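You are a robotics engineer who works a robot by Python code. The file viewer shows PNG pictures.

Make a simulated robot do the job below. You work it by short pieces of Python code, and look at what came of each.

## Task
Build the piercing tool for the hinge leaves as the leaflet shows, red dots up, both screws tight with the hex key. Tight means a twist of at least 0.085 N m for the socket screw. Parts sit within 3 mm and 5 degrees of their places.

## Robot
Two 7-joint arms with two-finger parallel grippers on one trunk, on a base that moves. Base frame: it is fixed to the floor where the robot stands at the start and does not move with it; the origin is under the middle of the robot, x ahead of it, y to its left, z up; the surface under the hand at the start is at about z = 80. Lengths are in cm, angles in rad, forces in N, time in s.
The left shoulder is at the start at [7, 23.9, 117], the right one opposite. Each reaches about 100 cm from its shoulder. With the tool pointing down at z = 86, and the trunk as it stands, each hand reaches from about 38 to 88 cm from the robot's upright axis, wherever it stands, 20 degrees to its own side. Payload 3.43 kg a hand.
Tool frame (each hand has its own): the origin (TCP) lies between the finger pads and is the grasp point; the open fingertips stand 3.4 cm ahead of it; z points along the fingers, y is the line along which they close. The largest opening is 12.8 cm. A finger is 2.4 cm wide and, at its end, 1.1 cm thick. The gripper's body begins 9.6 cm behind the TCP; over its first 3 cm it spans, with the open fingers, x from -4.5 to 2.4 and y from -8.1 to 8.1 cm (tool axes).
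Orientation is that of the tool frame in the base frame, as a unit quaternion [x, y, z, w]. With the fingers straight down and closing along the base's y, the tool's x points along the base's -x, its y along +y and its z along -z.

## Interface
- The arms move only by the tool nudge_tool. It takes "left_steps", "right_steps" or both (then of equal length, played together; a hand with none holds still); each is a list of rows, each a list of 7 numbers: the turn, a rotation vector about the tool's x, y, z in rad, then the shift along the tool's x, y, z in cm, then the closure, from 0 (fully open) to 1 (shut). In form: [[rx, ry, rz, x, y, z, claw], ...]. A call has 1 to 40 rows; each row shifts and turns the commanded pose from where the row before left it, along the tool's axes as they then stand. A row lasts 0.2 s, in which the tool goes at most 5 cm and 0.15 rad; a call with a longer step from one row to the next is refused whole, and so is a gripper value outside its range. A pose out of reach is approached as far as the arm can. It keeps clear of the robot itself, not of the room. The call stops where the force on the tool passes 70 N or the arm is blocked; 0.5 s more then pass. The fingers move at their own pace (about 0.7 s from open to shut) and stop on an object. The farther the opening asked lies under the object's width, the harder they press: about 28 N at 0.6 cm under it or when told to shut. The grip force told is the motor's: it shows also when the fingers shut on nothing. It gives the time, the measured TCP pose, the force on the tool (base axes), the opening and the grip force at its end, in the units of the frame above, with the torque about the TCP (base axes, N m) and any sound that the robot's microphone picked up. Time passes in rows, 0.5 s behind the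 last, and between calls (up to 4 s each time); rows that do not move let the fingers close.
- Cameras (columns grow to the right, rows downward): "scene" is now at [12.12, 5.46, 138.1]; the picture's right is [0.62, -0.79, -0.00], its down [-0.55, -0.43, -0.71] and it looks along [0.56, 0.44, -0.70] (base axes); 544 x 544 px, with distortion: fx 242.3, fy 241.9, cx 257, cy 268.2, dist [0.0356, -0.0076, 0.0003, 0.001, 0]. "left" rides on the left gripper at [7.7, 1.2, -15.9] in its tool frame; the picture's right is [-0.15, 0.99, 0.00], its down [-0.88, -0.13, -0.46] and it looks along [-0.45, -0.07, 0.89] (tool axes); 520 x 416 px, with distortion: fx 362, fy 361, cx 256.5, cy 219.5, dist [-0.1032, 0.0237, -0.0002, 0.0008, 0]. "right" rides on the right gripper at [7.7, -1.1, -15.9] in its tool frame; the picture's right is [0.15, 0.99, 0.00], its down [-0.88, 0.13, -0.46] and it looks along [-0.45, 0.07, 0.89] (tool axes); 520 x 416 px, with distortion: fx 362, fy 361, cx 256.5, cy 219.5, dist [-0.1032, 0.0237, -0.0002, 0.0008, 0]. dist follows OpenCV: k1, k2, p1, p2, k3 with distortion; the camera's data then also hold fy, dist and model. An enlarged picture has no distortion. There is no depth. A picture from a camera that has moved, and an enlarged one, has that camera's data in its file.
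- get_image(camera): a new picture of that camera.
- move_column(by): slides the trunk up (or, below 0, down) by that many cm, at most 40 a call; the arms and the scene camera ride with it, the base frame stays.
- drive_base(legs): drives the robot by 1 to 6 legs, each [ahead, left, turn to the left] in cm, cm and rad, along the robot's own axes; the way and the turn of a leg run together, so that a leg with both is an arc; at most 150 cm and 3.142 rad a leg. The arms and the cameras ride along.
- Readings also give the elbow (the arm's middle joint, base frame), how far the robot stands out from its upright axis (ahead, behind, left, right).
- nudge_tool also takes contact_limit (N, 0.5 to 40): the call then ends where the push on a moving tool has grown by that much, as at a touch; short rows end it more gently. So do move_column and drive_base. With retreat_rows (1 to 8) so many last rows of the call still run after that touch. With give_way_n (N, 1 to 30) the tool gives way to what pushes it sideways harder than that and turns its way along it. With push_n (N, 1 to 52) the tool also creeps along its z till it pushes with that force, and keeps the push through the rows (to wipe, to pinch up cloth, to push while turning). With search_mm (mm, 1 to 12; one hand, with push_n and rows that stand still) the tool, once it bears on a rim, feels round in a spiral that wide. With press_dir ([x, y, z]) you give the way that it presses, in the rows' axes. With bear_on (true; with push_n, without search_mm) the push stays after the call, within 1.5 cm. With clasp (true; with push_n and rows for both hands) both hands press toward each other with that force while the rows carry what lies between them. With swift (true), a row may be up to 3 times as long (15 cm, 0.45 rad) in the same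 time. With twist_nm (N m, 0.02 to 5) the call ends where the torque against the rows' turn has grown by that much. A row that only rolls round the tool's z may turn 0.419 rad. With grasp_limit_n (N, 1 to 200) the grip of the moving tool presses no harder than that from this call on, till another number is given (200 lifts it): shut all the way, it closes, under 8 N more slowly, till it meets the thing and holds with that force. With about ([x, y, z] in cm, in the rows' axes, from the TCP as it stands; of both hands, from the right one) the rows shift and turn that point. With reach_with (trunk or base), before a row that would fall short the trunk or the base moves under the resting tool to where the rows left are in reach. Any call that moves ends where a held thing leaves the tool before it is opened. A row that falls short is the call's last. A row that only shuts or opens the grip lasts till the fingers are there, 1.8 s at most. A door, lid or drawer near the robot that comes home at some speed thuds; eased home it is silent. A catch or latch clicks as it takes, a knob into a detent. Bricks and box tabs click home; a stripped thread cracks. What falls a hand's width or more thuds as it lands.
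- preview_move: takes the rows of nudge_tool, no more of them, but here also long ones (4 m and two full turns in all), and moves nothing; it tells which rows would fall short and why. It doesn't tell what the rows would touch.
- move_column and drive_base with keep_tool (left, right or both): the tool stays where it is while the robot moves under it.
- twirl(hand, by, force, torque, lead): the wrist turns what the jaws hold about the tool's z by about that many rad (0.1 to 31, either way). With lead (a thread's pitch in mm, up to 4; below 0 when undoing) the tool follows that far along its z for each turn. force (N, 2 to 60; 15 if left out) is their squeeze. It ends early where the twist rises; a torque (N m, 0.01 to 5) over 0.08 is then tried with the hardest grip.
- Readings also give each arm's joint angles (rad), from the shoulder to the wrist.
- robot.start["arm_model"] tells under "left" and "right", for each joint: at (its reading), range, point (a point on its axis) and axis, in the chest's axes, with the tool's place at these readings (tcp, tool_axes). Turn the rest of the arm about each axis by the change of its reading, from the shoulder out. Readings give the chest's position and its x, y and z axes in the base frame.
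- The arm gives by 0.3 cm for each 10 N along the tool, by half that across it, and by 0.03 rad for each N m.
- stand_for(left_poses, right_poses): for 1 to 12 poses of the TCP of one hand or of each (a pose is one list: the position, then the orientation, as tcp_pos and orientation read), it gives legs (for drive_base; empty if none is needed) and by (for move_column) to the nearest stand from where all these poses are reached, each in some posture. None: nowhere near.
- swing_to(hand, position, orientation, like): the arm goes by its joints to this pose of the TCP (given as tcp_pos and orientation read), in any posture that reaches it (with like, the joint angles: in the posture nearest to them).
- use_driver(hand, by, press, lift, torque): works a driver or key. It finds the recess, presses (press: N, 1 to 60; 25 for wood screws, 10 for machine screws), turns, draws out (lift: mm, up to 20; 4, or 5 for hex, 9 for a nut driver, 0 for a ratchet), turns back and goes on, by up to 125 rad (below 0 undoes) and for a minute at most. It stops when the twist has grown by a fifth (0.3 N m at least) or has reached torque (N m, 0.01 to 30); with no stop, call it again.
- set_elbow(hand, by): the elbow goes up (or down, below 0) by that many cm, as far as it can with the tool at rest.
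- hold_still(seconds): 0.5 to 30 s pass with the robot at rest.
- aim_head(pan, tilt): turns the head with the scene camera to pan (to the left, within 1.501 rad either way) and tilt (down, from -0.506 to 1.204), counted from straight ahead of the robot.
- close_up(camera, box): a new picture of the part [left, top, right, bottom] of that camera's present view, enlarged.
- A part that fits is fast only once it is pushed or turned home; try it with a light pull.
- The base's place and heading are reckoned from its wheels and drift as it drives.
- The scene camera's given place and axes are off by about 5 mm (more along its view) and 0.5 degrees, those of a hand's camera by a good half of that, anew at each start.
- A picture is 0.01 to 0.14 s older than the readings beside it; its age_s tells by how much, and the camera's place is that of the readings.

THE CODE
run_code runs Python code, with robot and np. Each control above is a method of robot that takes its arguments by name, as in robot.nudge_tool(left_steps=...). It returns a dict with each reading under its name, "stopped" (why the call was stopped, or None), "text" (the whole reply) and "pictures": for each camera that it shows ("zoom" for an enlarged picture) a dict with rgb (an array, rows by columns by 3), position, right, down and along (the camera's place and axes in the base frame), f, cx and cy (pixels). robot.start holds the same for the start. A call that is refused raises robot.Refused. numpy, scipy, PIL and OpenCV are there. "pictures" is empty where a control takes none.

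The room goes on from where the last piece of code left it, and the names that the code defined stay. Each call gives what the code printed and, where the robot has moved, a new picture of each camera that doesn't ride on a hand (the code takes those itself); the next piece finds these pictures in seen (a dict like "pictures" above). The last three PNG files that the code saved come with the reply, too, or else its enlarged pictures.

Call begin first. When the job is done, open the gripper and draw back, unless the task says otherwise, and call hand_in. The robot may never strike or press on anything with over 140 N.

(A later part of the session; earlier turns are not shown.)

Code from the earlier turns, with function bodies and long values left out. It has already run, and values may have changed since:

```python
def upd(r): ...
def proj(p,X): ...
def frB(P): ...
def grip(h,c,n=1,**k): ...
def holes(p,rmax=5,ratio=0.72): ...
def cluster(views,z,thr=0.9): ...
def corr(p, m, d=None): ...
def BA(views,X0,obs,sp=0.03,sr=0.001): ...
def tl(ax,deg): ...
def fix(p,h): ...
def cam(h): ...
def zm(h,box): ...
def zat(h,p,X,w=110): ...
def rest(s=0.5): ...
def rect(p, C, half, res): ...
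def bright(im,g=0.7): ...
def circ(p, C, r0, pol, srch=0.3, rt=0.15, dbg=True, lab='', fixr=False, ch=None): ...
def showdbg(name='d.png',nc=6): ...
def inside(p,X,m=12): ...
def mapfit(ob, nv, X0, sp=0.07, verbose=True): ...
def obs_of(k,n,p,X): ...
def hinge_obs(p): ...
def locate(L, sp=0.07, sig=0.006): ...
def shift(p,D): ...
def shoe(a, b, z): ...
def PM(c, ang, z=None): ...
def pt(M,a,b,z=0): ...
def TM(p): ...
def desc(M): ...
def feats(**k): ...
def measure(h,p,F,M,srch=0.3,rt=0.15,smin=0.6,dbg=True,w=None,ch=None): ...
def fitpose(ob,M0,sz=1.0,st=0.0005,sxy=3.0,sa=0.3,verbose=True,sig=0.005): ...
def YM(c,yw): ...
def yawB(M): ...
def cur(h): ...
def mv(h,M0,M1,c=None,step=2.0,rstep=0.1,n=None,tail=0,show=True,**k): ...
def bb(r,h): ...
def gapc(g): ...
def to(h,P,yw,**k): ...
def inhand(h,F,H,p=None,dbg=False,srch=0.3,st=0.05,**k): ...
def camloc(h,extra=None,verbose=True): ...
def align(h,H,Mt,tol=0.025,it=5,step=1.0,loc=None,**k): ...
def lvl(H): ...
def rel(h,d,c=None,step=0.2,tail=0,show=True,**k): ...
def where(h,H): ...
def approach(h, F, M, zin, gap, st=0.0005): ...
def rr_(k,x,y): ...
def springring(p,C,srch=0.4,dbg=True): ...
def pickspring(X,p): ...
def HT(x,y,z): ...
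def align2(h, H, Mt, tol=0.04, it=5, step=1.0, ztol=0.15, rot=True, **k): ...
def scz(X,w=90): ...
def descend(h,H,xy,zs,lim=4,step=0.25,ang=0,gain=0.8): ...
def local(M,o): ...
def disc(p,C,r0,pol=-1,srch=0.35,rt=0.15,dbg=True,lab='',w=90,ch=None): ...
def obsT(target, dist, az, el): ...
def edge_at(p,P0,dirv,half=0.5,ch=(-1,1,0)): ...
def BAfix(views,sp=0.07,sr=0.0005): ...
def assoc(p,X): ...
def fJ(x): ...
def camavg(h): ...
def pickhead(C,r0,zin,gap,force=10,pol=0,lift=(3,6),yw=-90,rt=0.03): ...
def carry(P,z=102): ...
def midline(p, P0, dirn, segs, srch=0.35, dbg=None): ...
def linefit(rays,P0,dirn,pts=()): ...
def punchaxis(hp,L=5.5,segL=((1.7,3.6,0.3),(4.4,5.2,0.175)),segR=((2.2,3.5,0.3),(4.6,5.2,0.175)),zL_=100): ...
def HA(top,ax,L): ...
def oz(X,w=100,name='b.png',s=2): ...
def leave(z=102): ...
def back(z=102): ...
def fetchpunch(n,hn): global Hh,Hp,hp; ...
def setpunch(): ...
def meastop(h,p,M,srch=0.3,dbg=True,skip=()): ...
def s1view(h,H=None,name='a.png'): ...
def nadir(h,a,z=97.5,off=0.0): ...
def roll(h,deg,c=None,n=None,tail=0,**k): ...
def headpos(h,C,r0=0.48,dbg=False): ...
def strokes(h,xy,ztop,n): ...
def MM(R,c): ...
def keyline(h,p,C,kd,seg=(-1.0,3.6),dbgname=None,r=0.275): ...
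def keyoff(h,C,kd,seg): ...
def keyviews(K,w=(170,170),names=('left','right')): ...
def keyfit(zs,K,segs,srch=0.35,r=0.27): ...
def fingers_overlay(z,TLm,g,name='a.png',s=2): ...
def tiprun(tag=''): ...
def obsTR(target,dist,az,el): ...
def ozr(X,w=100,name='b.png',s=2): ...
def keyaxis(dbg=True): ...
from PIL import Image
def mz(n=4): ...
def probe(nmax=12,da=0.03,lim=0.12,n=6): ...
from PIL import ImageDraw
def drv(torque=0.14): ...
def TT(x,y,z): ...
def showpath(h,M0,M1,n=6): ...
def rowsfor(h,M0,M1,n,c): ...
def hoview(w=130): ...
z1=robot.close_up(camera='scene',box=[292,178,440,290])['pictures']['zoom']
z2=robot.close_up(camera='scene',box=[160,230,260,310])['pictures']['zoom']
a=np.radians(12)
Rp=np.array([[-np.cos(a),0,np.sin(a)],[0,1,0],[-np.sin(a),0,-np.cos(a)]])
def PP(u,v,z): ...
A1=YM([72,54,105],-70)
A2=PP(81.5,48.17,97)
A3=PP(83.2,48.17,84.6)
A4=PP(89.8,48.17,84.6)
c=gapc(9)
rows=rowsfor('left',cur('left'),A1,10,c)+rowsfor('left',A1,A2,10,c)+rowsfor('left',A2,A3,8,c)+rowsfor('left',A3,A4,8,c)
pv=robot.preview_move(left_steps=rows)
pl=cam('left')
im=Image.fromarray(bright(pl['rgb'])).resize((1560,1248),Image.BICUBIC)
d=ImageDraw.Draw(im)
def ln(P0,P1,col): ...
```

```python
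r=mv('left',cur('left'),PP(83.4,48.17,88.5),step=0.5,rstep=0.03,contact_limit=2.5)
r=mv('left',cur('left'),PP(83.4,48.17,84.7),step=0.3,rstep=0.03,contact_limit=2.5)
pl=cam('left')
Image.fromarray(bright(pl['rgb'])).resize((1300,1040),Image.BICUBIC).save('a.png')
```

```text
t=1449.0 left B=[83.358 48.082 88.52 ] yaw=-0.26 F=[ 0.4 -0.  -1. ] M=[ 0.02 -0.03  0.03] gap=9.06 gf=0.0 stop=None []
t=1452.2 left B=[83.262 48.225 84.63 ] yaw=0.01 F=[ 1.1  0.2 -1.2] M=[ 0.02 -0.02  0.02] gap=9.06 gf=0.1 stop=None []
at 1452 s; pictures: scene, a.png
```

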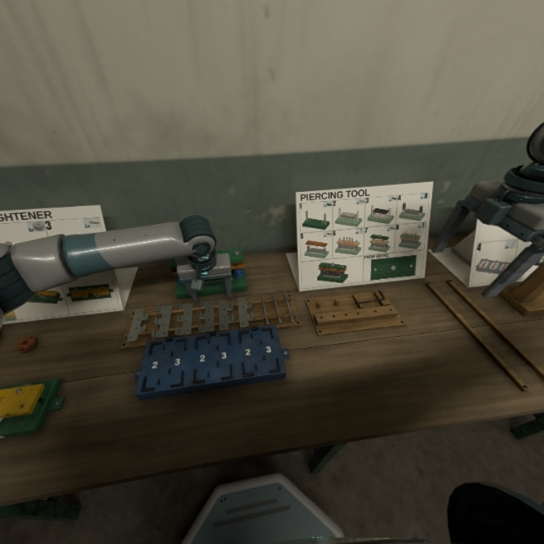

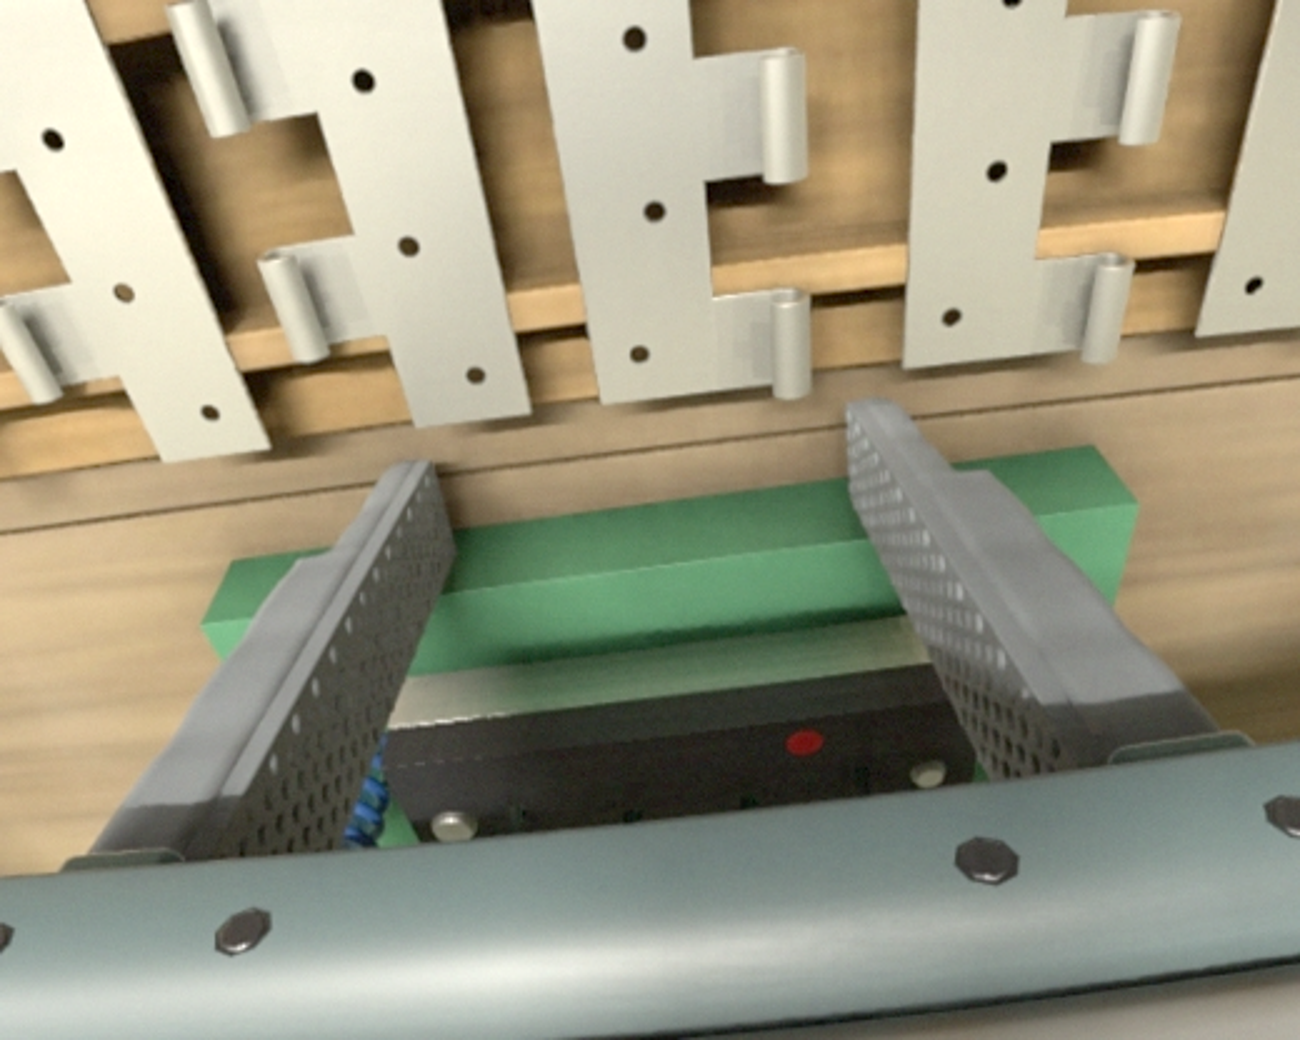

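```python
r=rel('left',[1.2,0,0],step=0.1,contact_limit=4)
u_touch=cur('left')[0,3]; print(u_touch)
r=rel('left',[1.5,0,0],step=0.12,contact_limit=38)
pl=cam('left')
Image.fromarray(bright(pl['rgb'])).resize((1040,832),Image.BICUBIC).save('a.png')
```

```text
t=1454.3 left B=[83.651 48.069 84.69 ] yaw=0.13 F=[-1.1 -0.2 -0.1] M=[ 0.02 -0.01  0.  ] gap=9.06 gf=0.0 stop=stopped in row 8 (left hand): the force on the tool changed by as much as was asked; the commanded pose now lies on the row's line, as far along as the tool got []
83.72107325546236
t=1457.4 left B=[84.339 47.908 84.59 ] yaw=0.00 F=[-23.   -1.1  -0.9] M=[0.01 0.73 0.17] gap=9.06 gf=0.1 stop=None []
at 1457 s; pictures: scene, a.png
```

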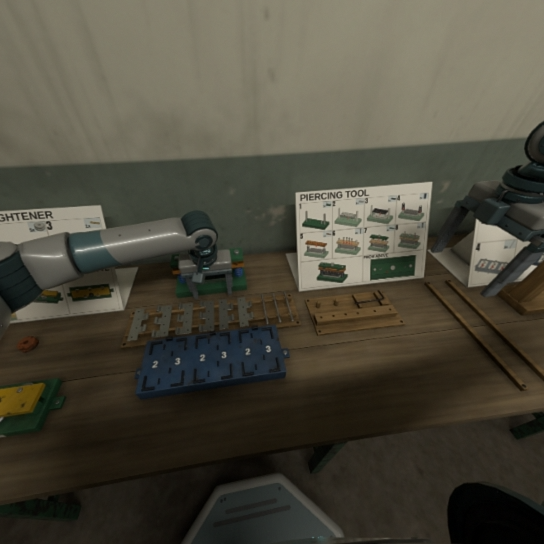

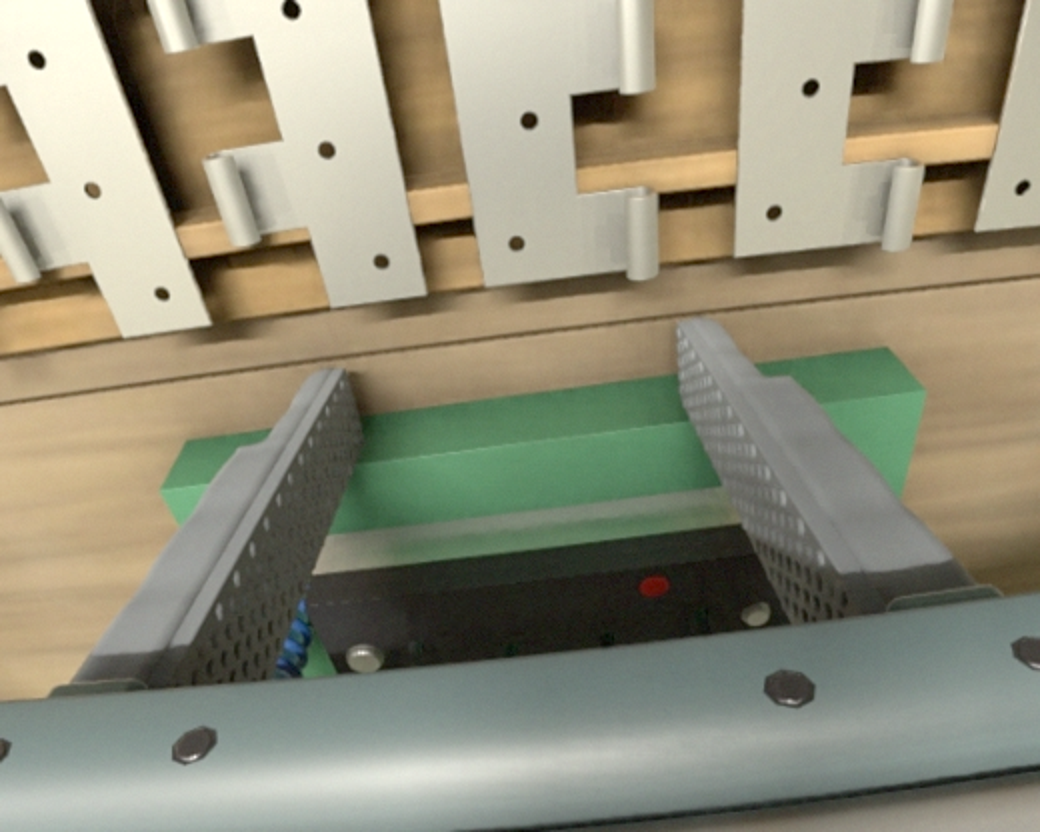

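```python
r=rel('left',[2.5,0,0],step=0.15,contact_limit=20)
if not r['stopped']:
    r=rel('left',[2.5,0,0],step=0.15,contact_limit=15)
pl=cam('left')
Image.fromarray(bright(pl['rgb'])).resize((1040,832),Image.BICUBIC).save('a.png')
```

```text
t=1461.1 left B=[86.553 47.977 84.6  ] yaw=-0.02 F=[-31.1   0.2  -0.5] M=[-0.03  0.97  0.19] gap=9.06 gf=0.0 stop=None []
t=1464.8 left B=[88.96  48.048 84.68 ] yaw=-0.03 F=[-28.3  -0.1  -0.3] M=[0.   0.89 0.05] gap=9.06 gf=0.0 stop=None []
at 1465 s; pictures: scene, a.png
```

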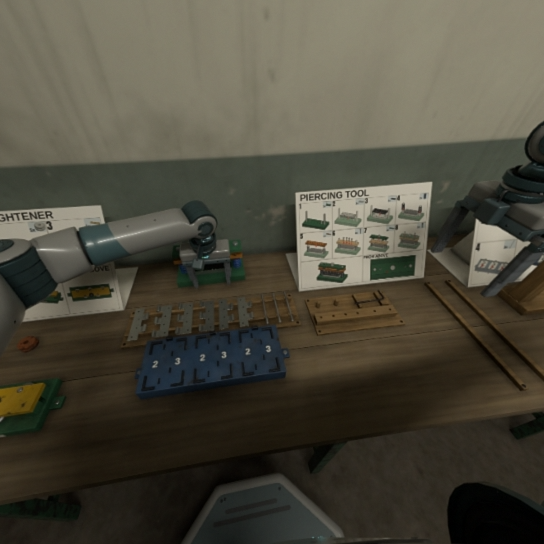

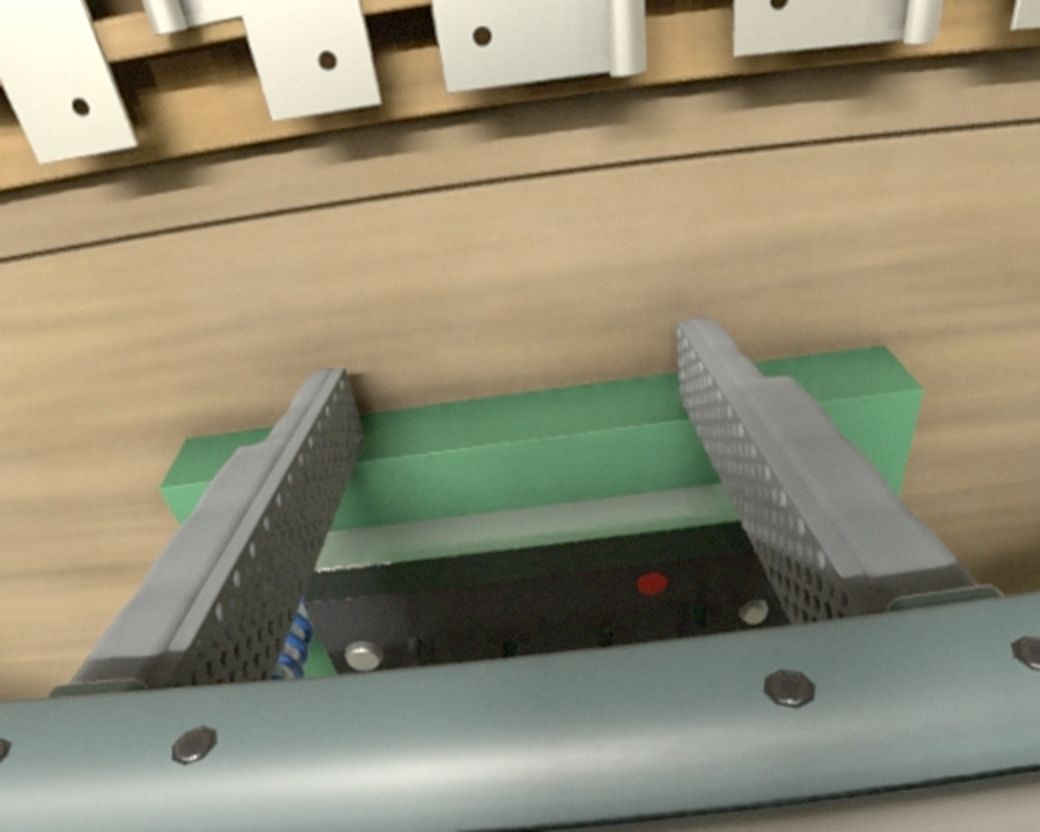

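```python
r=rel('left',[-3.5,0,0],step=0.3)
r=rel('left',[-1.0,0,10],step=1.0)
a=np.radians(50)
Rv=np.array([[-np.cos(a),0,np.sin(a)],[0,1,0],[-np.sin(a),0,-np.cos(a)]])
MV=np.eye(4); MV[:3,:3]=Rv; MV[:3,3]=[78,50,97]
showpath('left',cur('left'),MV,4)
pv=robot.preview_move(left_steps=rowsfor('left',cur('left'),MV,12,0.0)); print(pv['text'])
z2=robot.close_up(camera='scene',box=[165,225,255,300])['pictures']['zoom']
Image.fromarray(bright(z2['rgb'])).resize((z2['rgb'].shape[1]*2,z2['rgb'].shape[0]*2),Image.LANCZOS).save('b.png')
```

```text
t=1467.5 left B=[86.447 48.294 84.66 ] yaw=0.27 F=[ 0.1 -1.   0.2] M=[ 0.01 -0.03 -0.03] gap=9.06 gf=0.1 stop=None []
t=1470.3 left B=[85.353 48.052 94.81 ] yaw=0.27 F=[ 1.3 -0.6  0.2] M=[0.01 0.03 0.01] gap=9.06 gf=0.0 stop=None []
angle 38.07610690397251
0.0 P [85.4 48.  94.8] z [ 0.21  0.   -0.98] cam [ 74.6  48.  108.7] z9 [87.3 48.1 85.9]
0.3 P [83.  48.7 95.5] z [ 0.42  0.   -0.91] cam [ 69.3  48.6 106.8] z9 [86.7 48.7 87.2]
0.7 P [80.5 49.3 96.3] z [ 0.61  0.   -0.8 ] cam [ 64.7  49.3 104.2] z9 [86.  49.4 89. ]
1.0 P [78. 50. 97.] z [ 0.77 -0.   -0.64] cam [ 60.9  50.  101.3] z9 [85.  50.  91.2]
every row is in reach
at 1470 s; pictures: scene, b.png
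```

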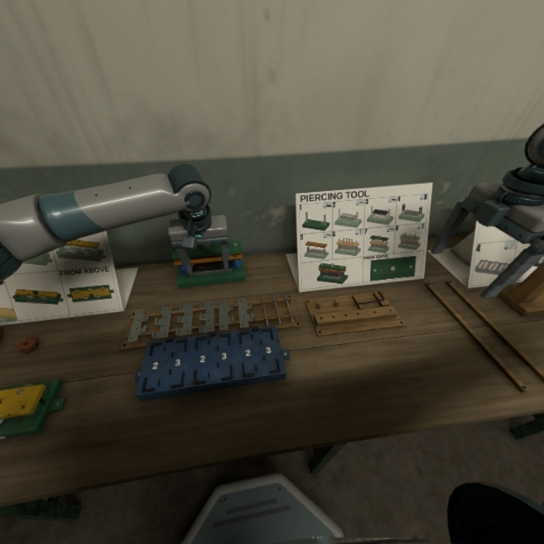

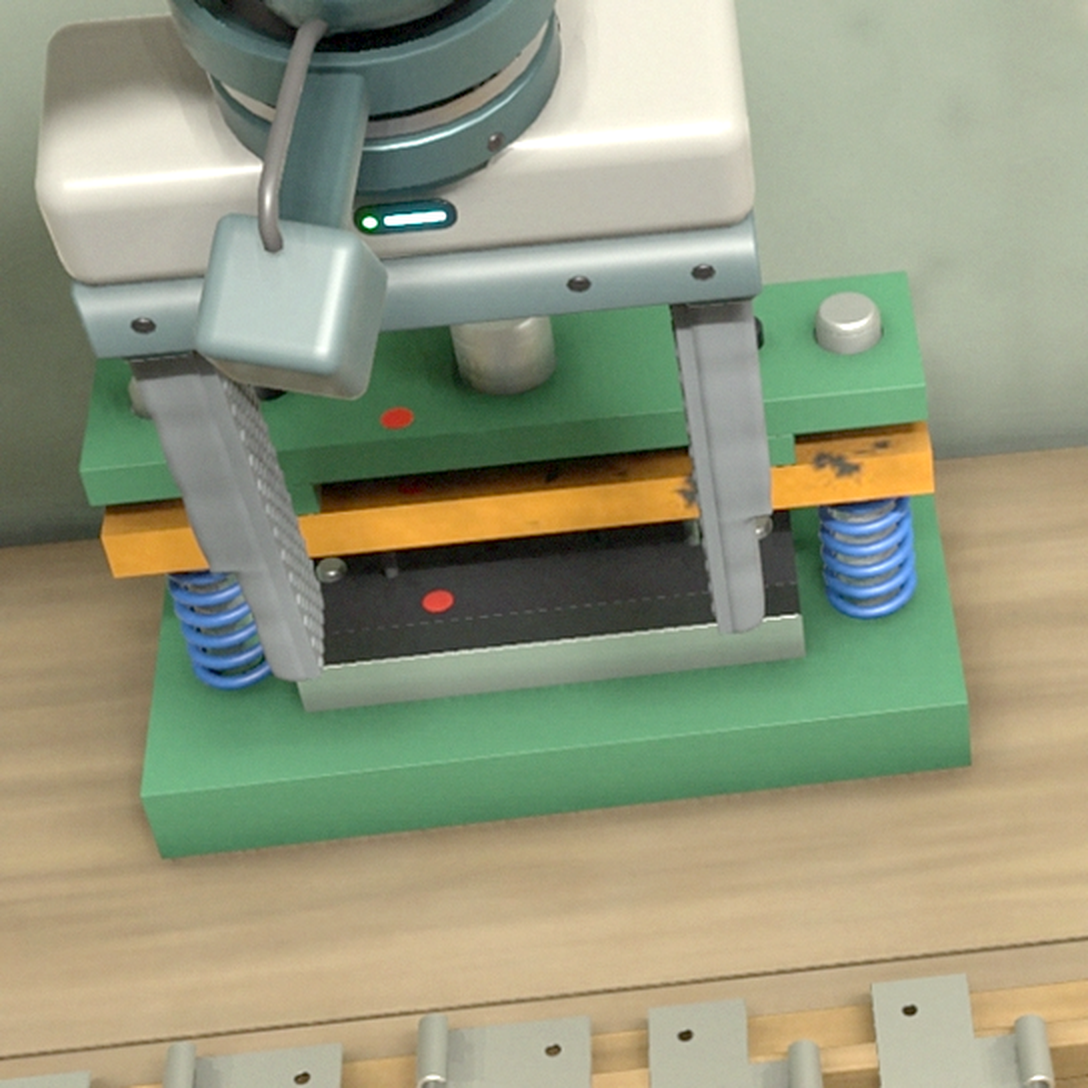

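```python
r=grip('left',0.0,3)
a=np.radians(58)
Rv=np.array([[-np.cos(a),0,np.sin(a)],[0,1,0],[-np.sin(a),0,-np.cos(a)]])
MV=np.eye(4); MV[:3,:3]=Rv; MV[:3,3]=[80,49,95]
pv=robot.preview_move(left_steps=rowsfor('left',cur('left'),MV,12,0.0)); print(pv['text'])
showpath('left',cur('left'),MV,3)
if 'every row' in pv['text']:
    r=mv('left',cur('left'),MV,step=0.8,rstep=0.06,contact_limit=5)
pl=cam('left')
z=zat('left',pl,frB(np.array([95.0,48.2,87])),w=260)
Image.fromarray(bright(z['rgb'])).resize((1560,1251),Image.LANCZOS).save('a.png')
```

```text
t=1471.2 left B=[85.383 48.073 94.83 ] yaw=0.27 F=[ 0.4  0.3 -0.7] M=[-0.02  0.02  0.  ] gap=12.79 gf=0.1 stop=None []
every row is in reach
angle 46.14064983780338
0.0 P [85.5 48.1 94.8] z [ 0.21  0.01 -0.98] cam [ 74.6  48.  108.8] z9 [87.3 48.1 85.9]
0.5 P [82.7 48.5 94.9] z [ 0.57  0.   -0.82] cam [ 67.3  48.5 103.5] z9 [87.9 48.6 87.4]
1.0 P [80. 49. 95.] z [ 0.85 -0.   -0.53] cam [62.4 49.  96.9] z9 [87.7 49.  90.2]
t=1474.7 left B=[80.117 49.038 94.93 ] yaw=0.08 F=[ 0.6 -0.2 -0.7] M=[-0.01 -0.02  0.01] gap=12.79 gf=0.1 stop=None []
at 1475 s; pictures: scene, a.png
```

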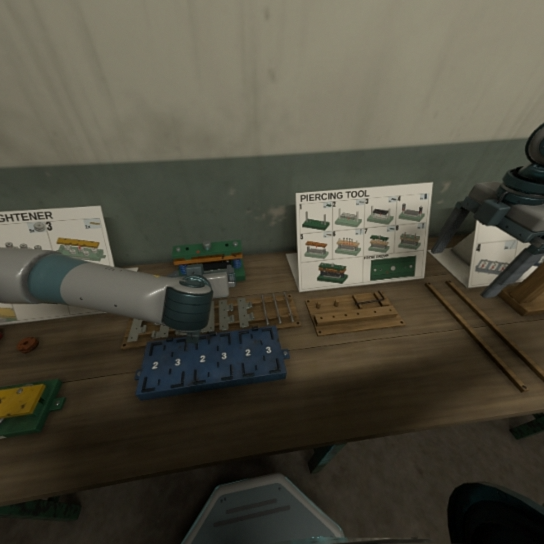

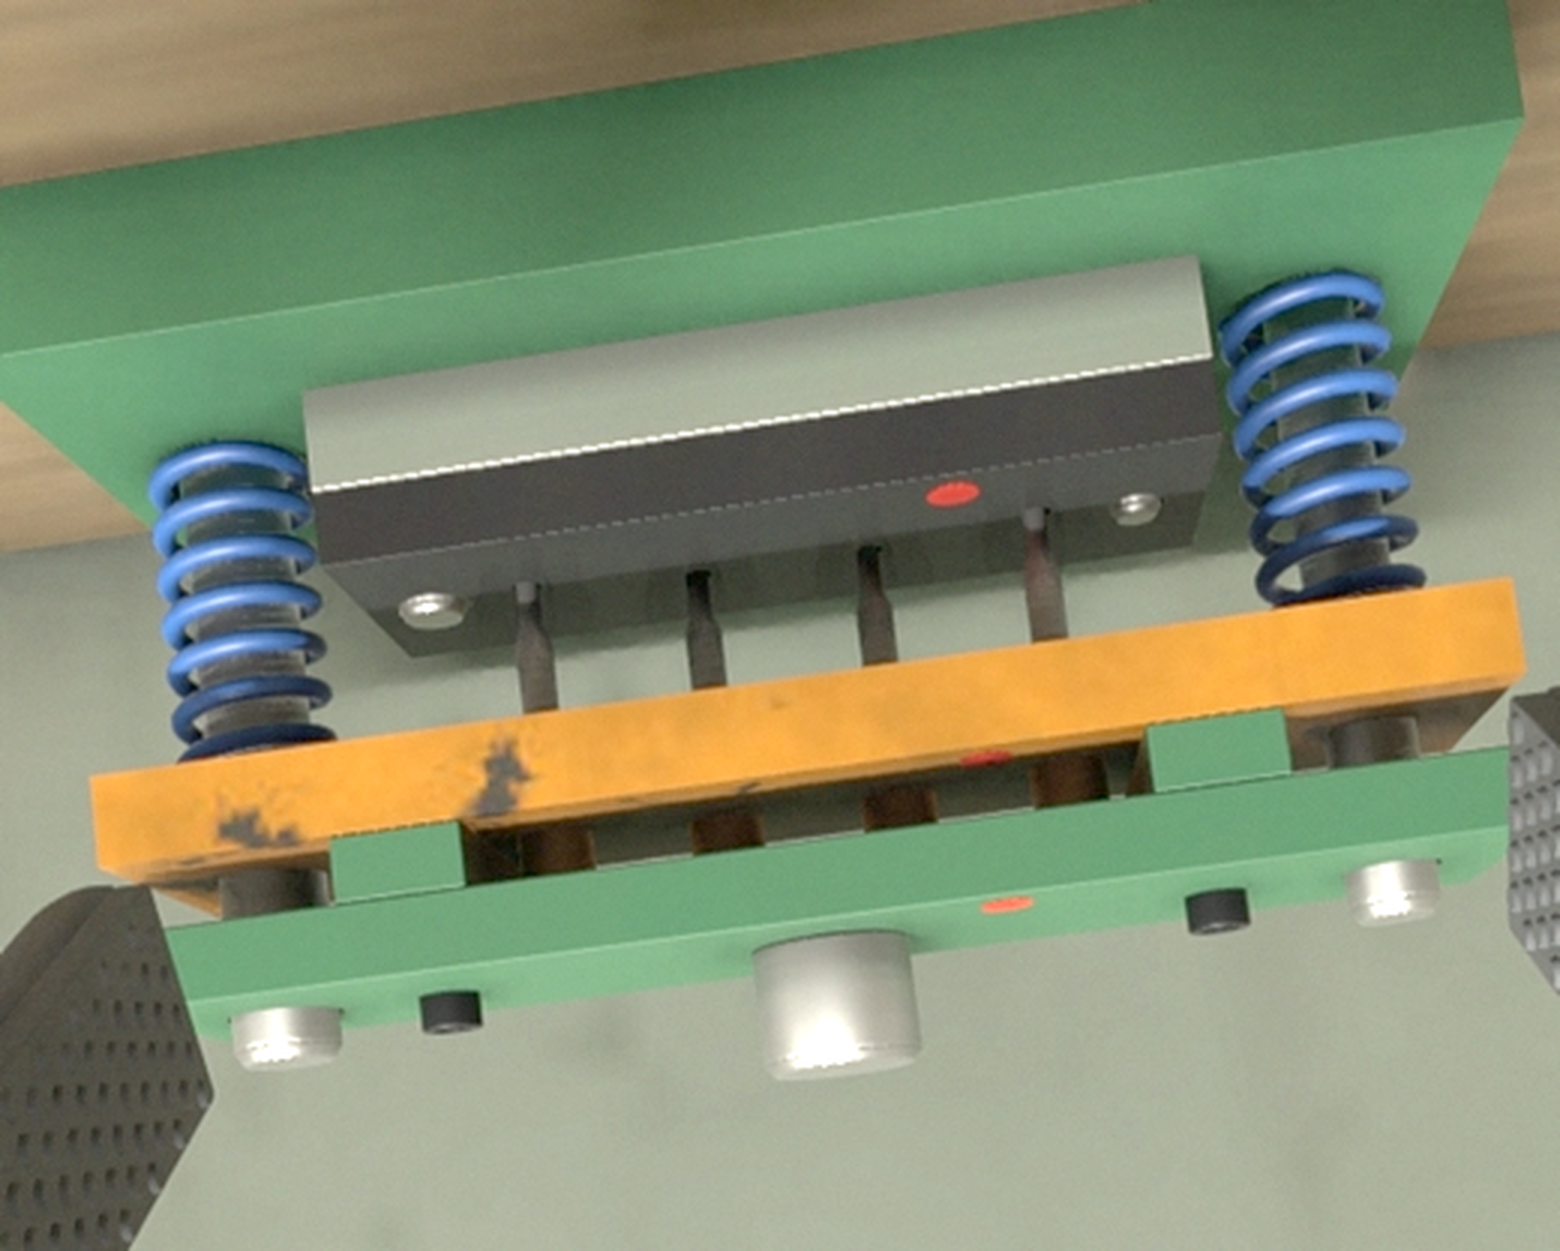

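```python
r=mv('left',cur('left'),YM([62,68,106],-20),step=1.5,rstep=0.07)
r=mv('right',cur('right'),YM([58,-2,106],92),step=1.5,rstep=0.07)
r=rest(2.0)
print(r['left_finger_gap'],r['right_finger_gap'])
z=robot.close_up(camera='scene',box=[110,200,430,420])['pictures']['zoom']
Image.fromarray(bright(z['rgb'])).resize((z['rgb'].shape[1]*2,z['rgb'].shape[0]*2),Image.LANCZOS).save('a.png')
z2=robot.close_up(camera='scene',box=[165,225,255,300])['pictures']['zoom']
Image.fromarray(bright(z2['rgb'])).resize((z2['rgb'].shape[1]*2,z2['rgb'].shape[0]*2),Image.LANCZOS).save('b.png')
Image.fromarray(bright(robot.start['pictures']['scene']['rgb'])).resize((1088,1088),Image.LANCZOS).save('c.png')
```

```text
t=1479.4 left B=[ 62.103  68.104 105.88 ] yaw=-20.16 F=[ 0.4 -0.7 -0.7] M=[ 0.02 -0.01 -0.06] gap=12.79 gf=0.1 stop=None []
t=1481.4 right B=[ 58.193  -2.092 105.93 ] yaw=92.25 F=[-0.2 -0.3 -0.1] M=[ 0.03 -0.03  0.01] gap=12.8 gf=0.1 stop=None []
12.79 12.8
at 1483 s; pictures: scene, a.png, b.png, c.png
```

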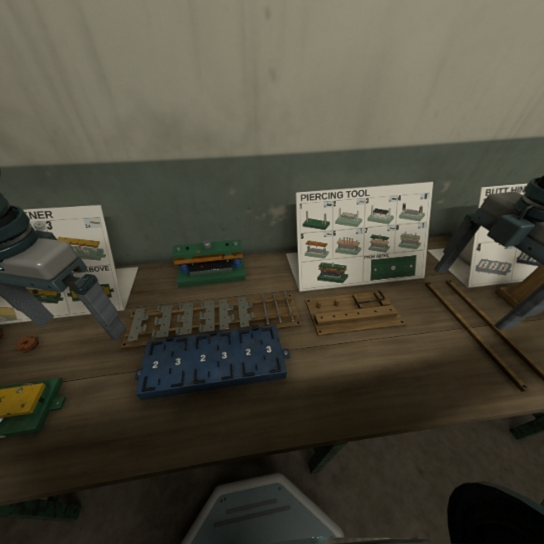

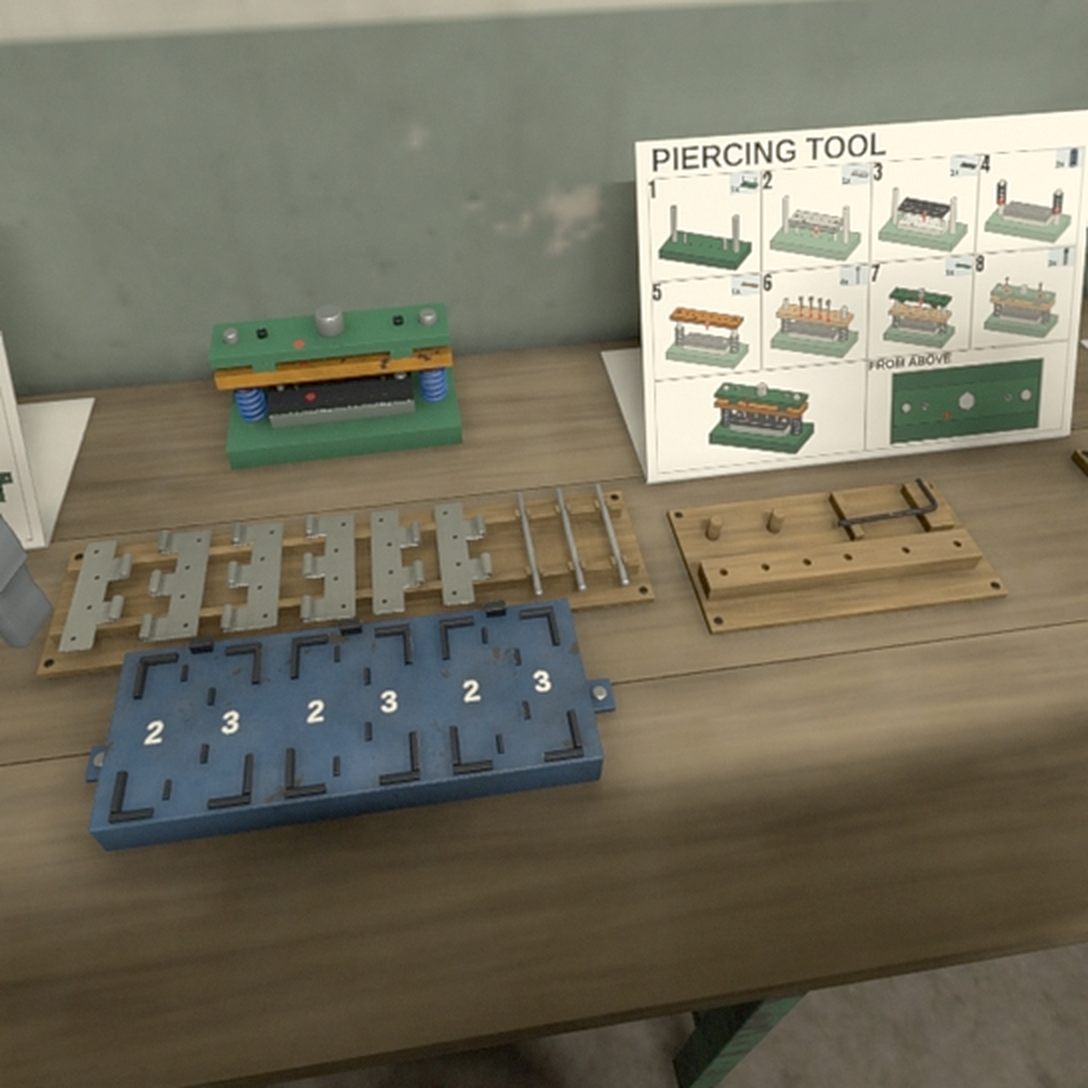

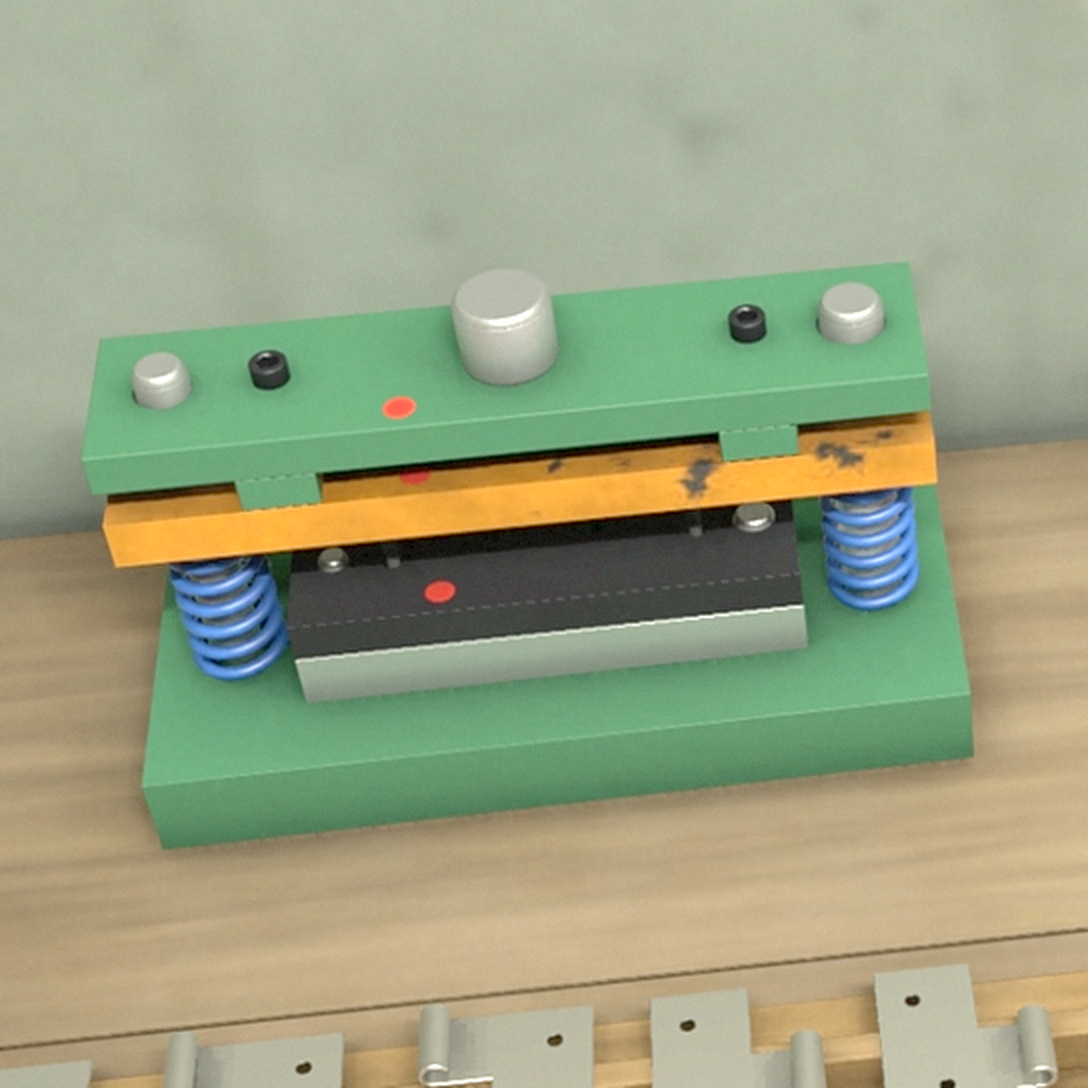

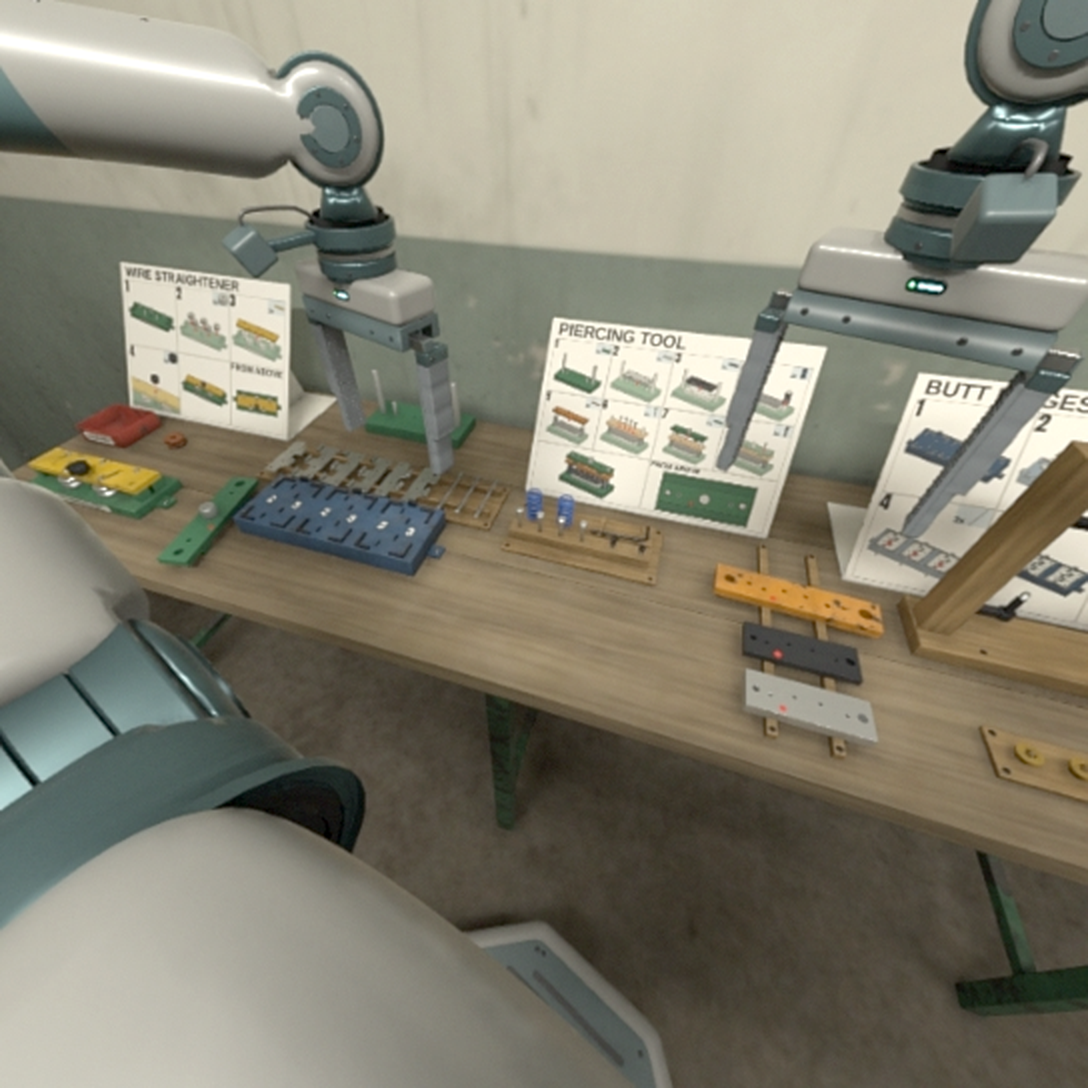

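```python
r=mv('left',cur('left'),YM([60,56,112],-20),step=1.5,rstep=0.07)
r=mv('right',cur('right'),YM([56,14,112],92),step=1.5,rstep=0.07)
ims=[]
for pan in (0.75,-0.9):
    r=robot.aim_head(pan=pan,tilt=0.75); upd(r)
    ims.append(bright(robot.get_image(camera='scene')['pictures']['scene']['rgb']))
r=robot.aim_head(pan=-0.15,tilt=0.75); upd(r)
Image.fromarray(np.hstack(ims)).resize((1560,780),Image.LANCZOS).save('a.png')
```

```text
t=1485.9 left B=[ 59.842  55.775 111.92 ] yaw=-20.04 F=[0.5 0.5 0. ] M=[ 0.02 -0.02  0.  ] gap=12.79 gf=0.0 stop=None []
t=1489.0 right B=[ 56.061  14.164 112.13 ] yaw=92.18 F=[-0.5 -1.   0.4] M=[-0.    0.04  0.01] gap=12.8 gf=0.0 stop=None []
at 1494 s; pictures: scene, a.png
```

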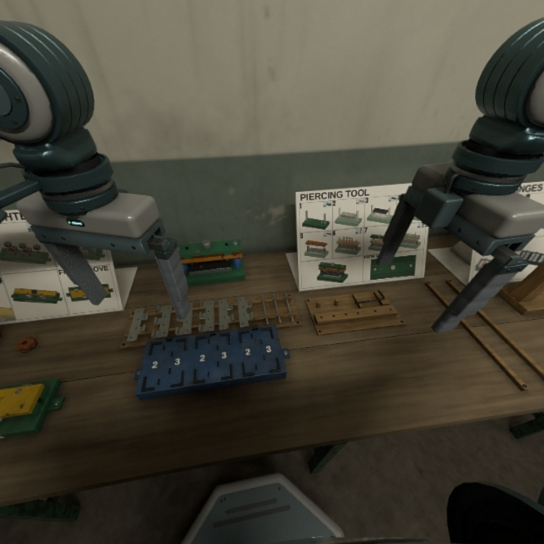

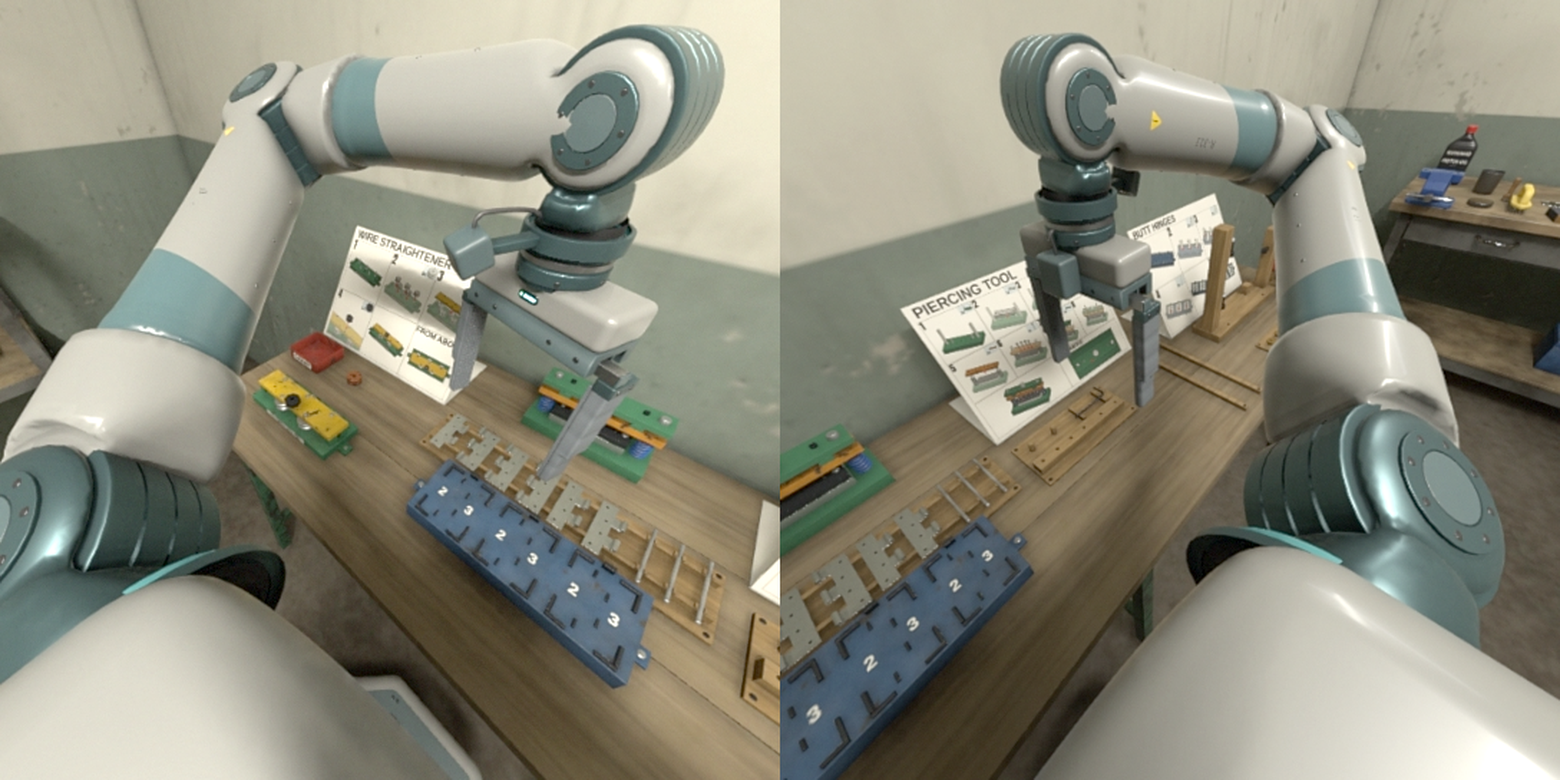

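Request:
hand_in()

```text
Handed in.
```

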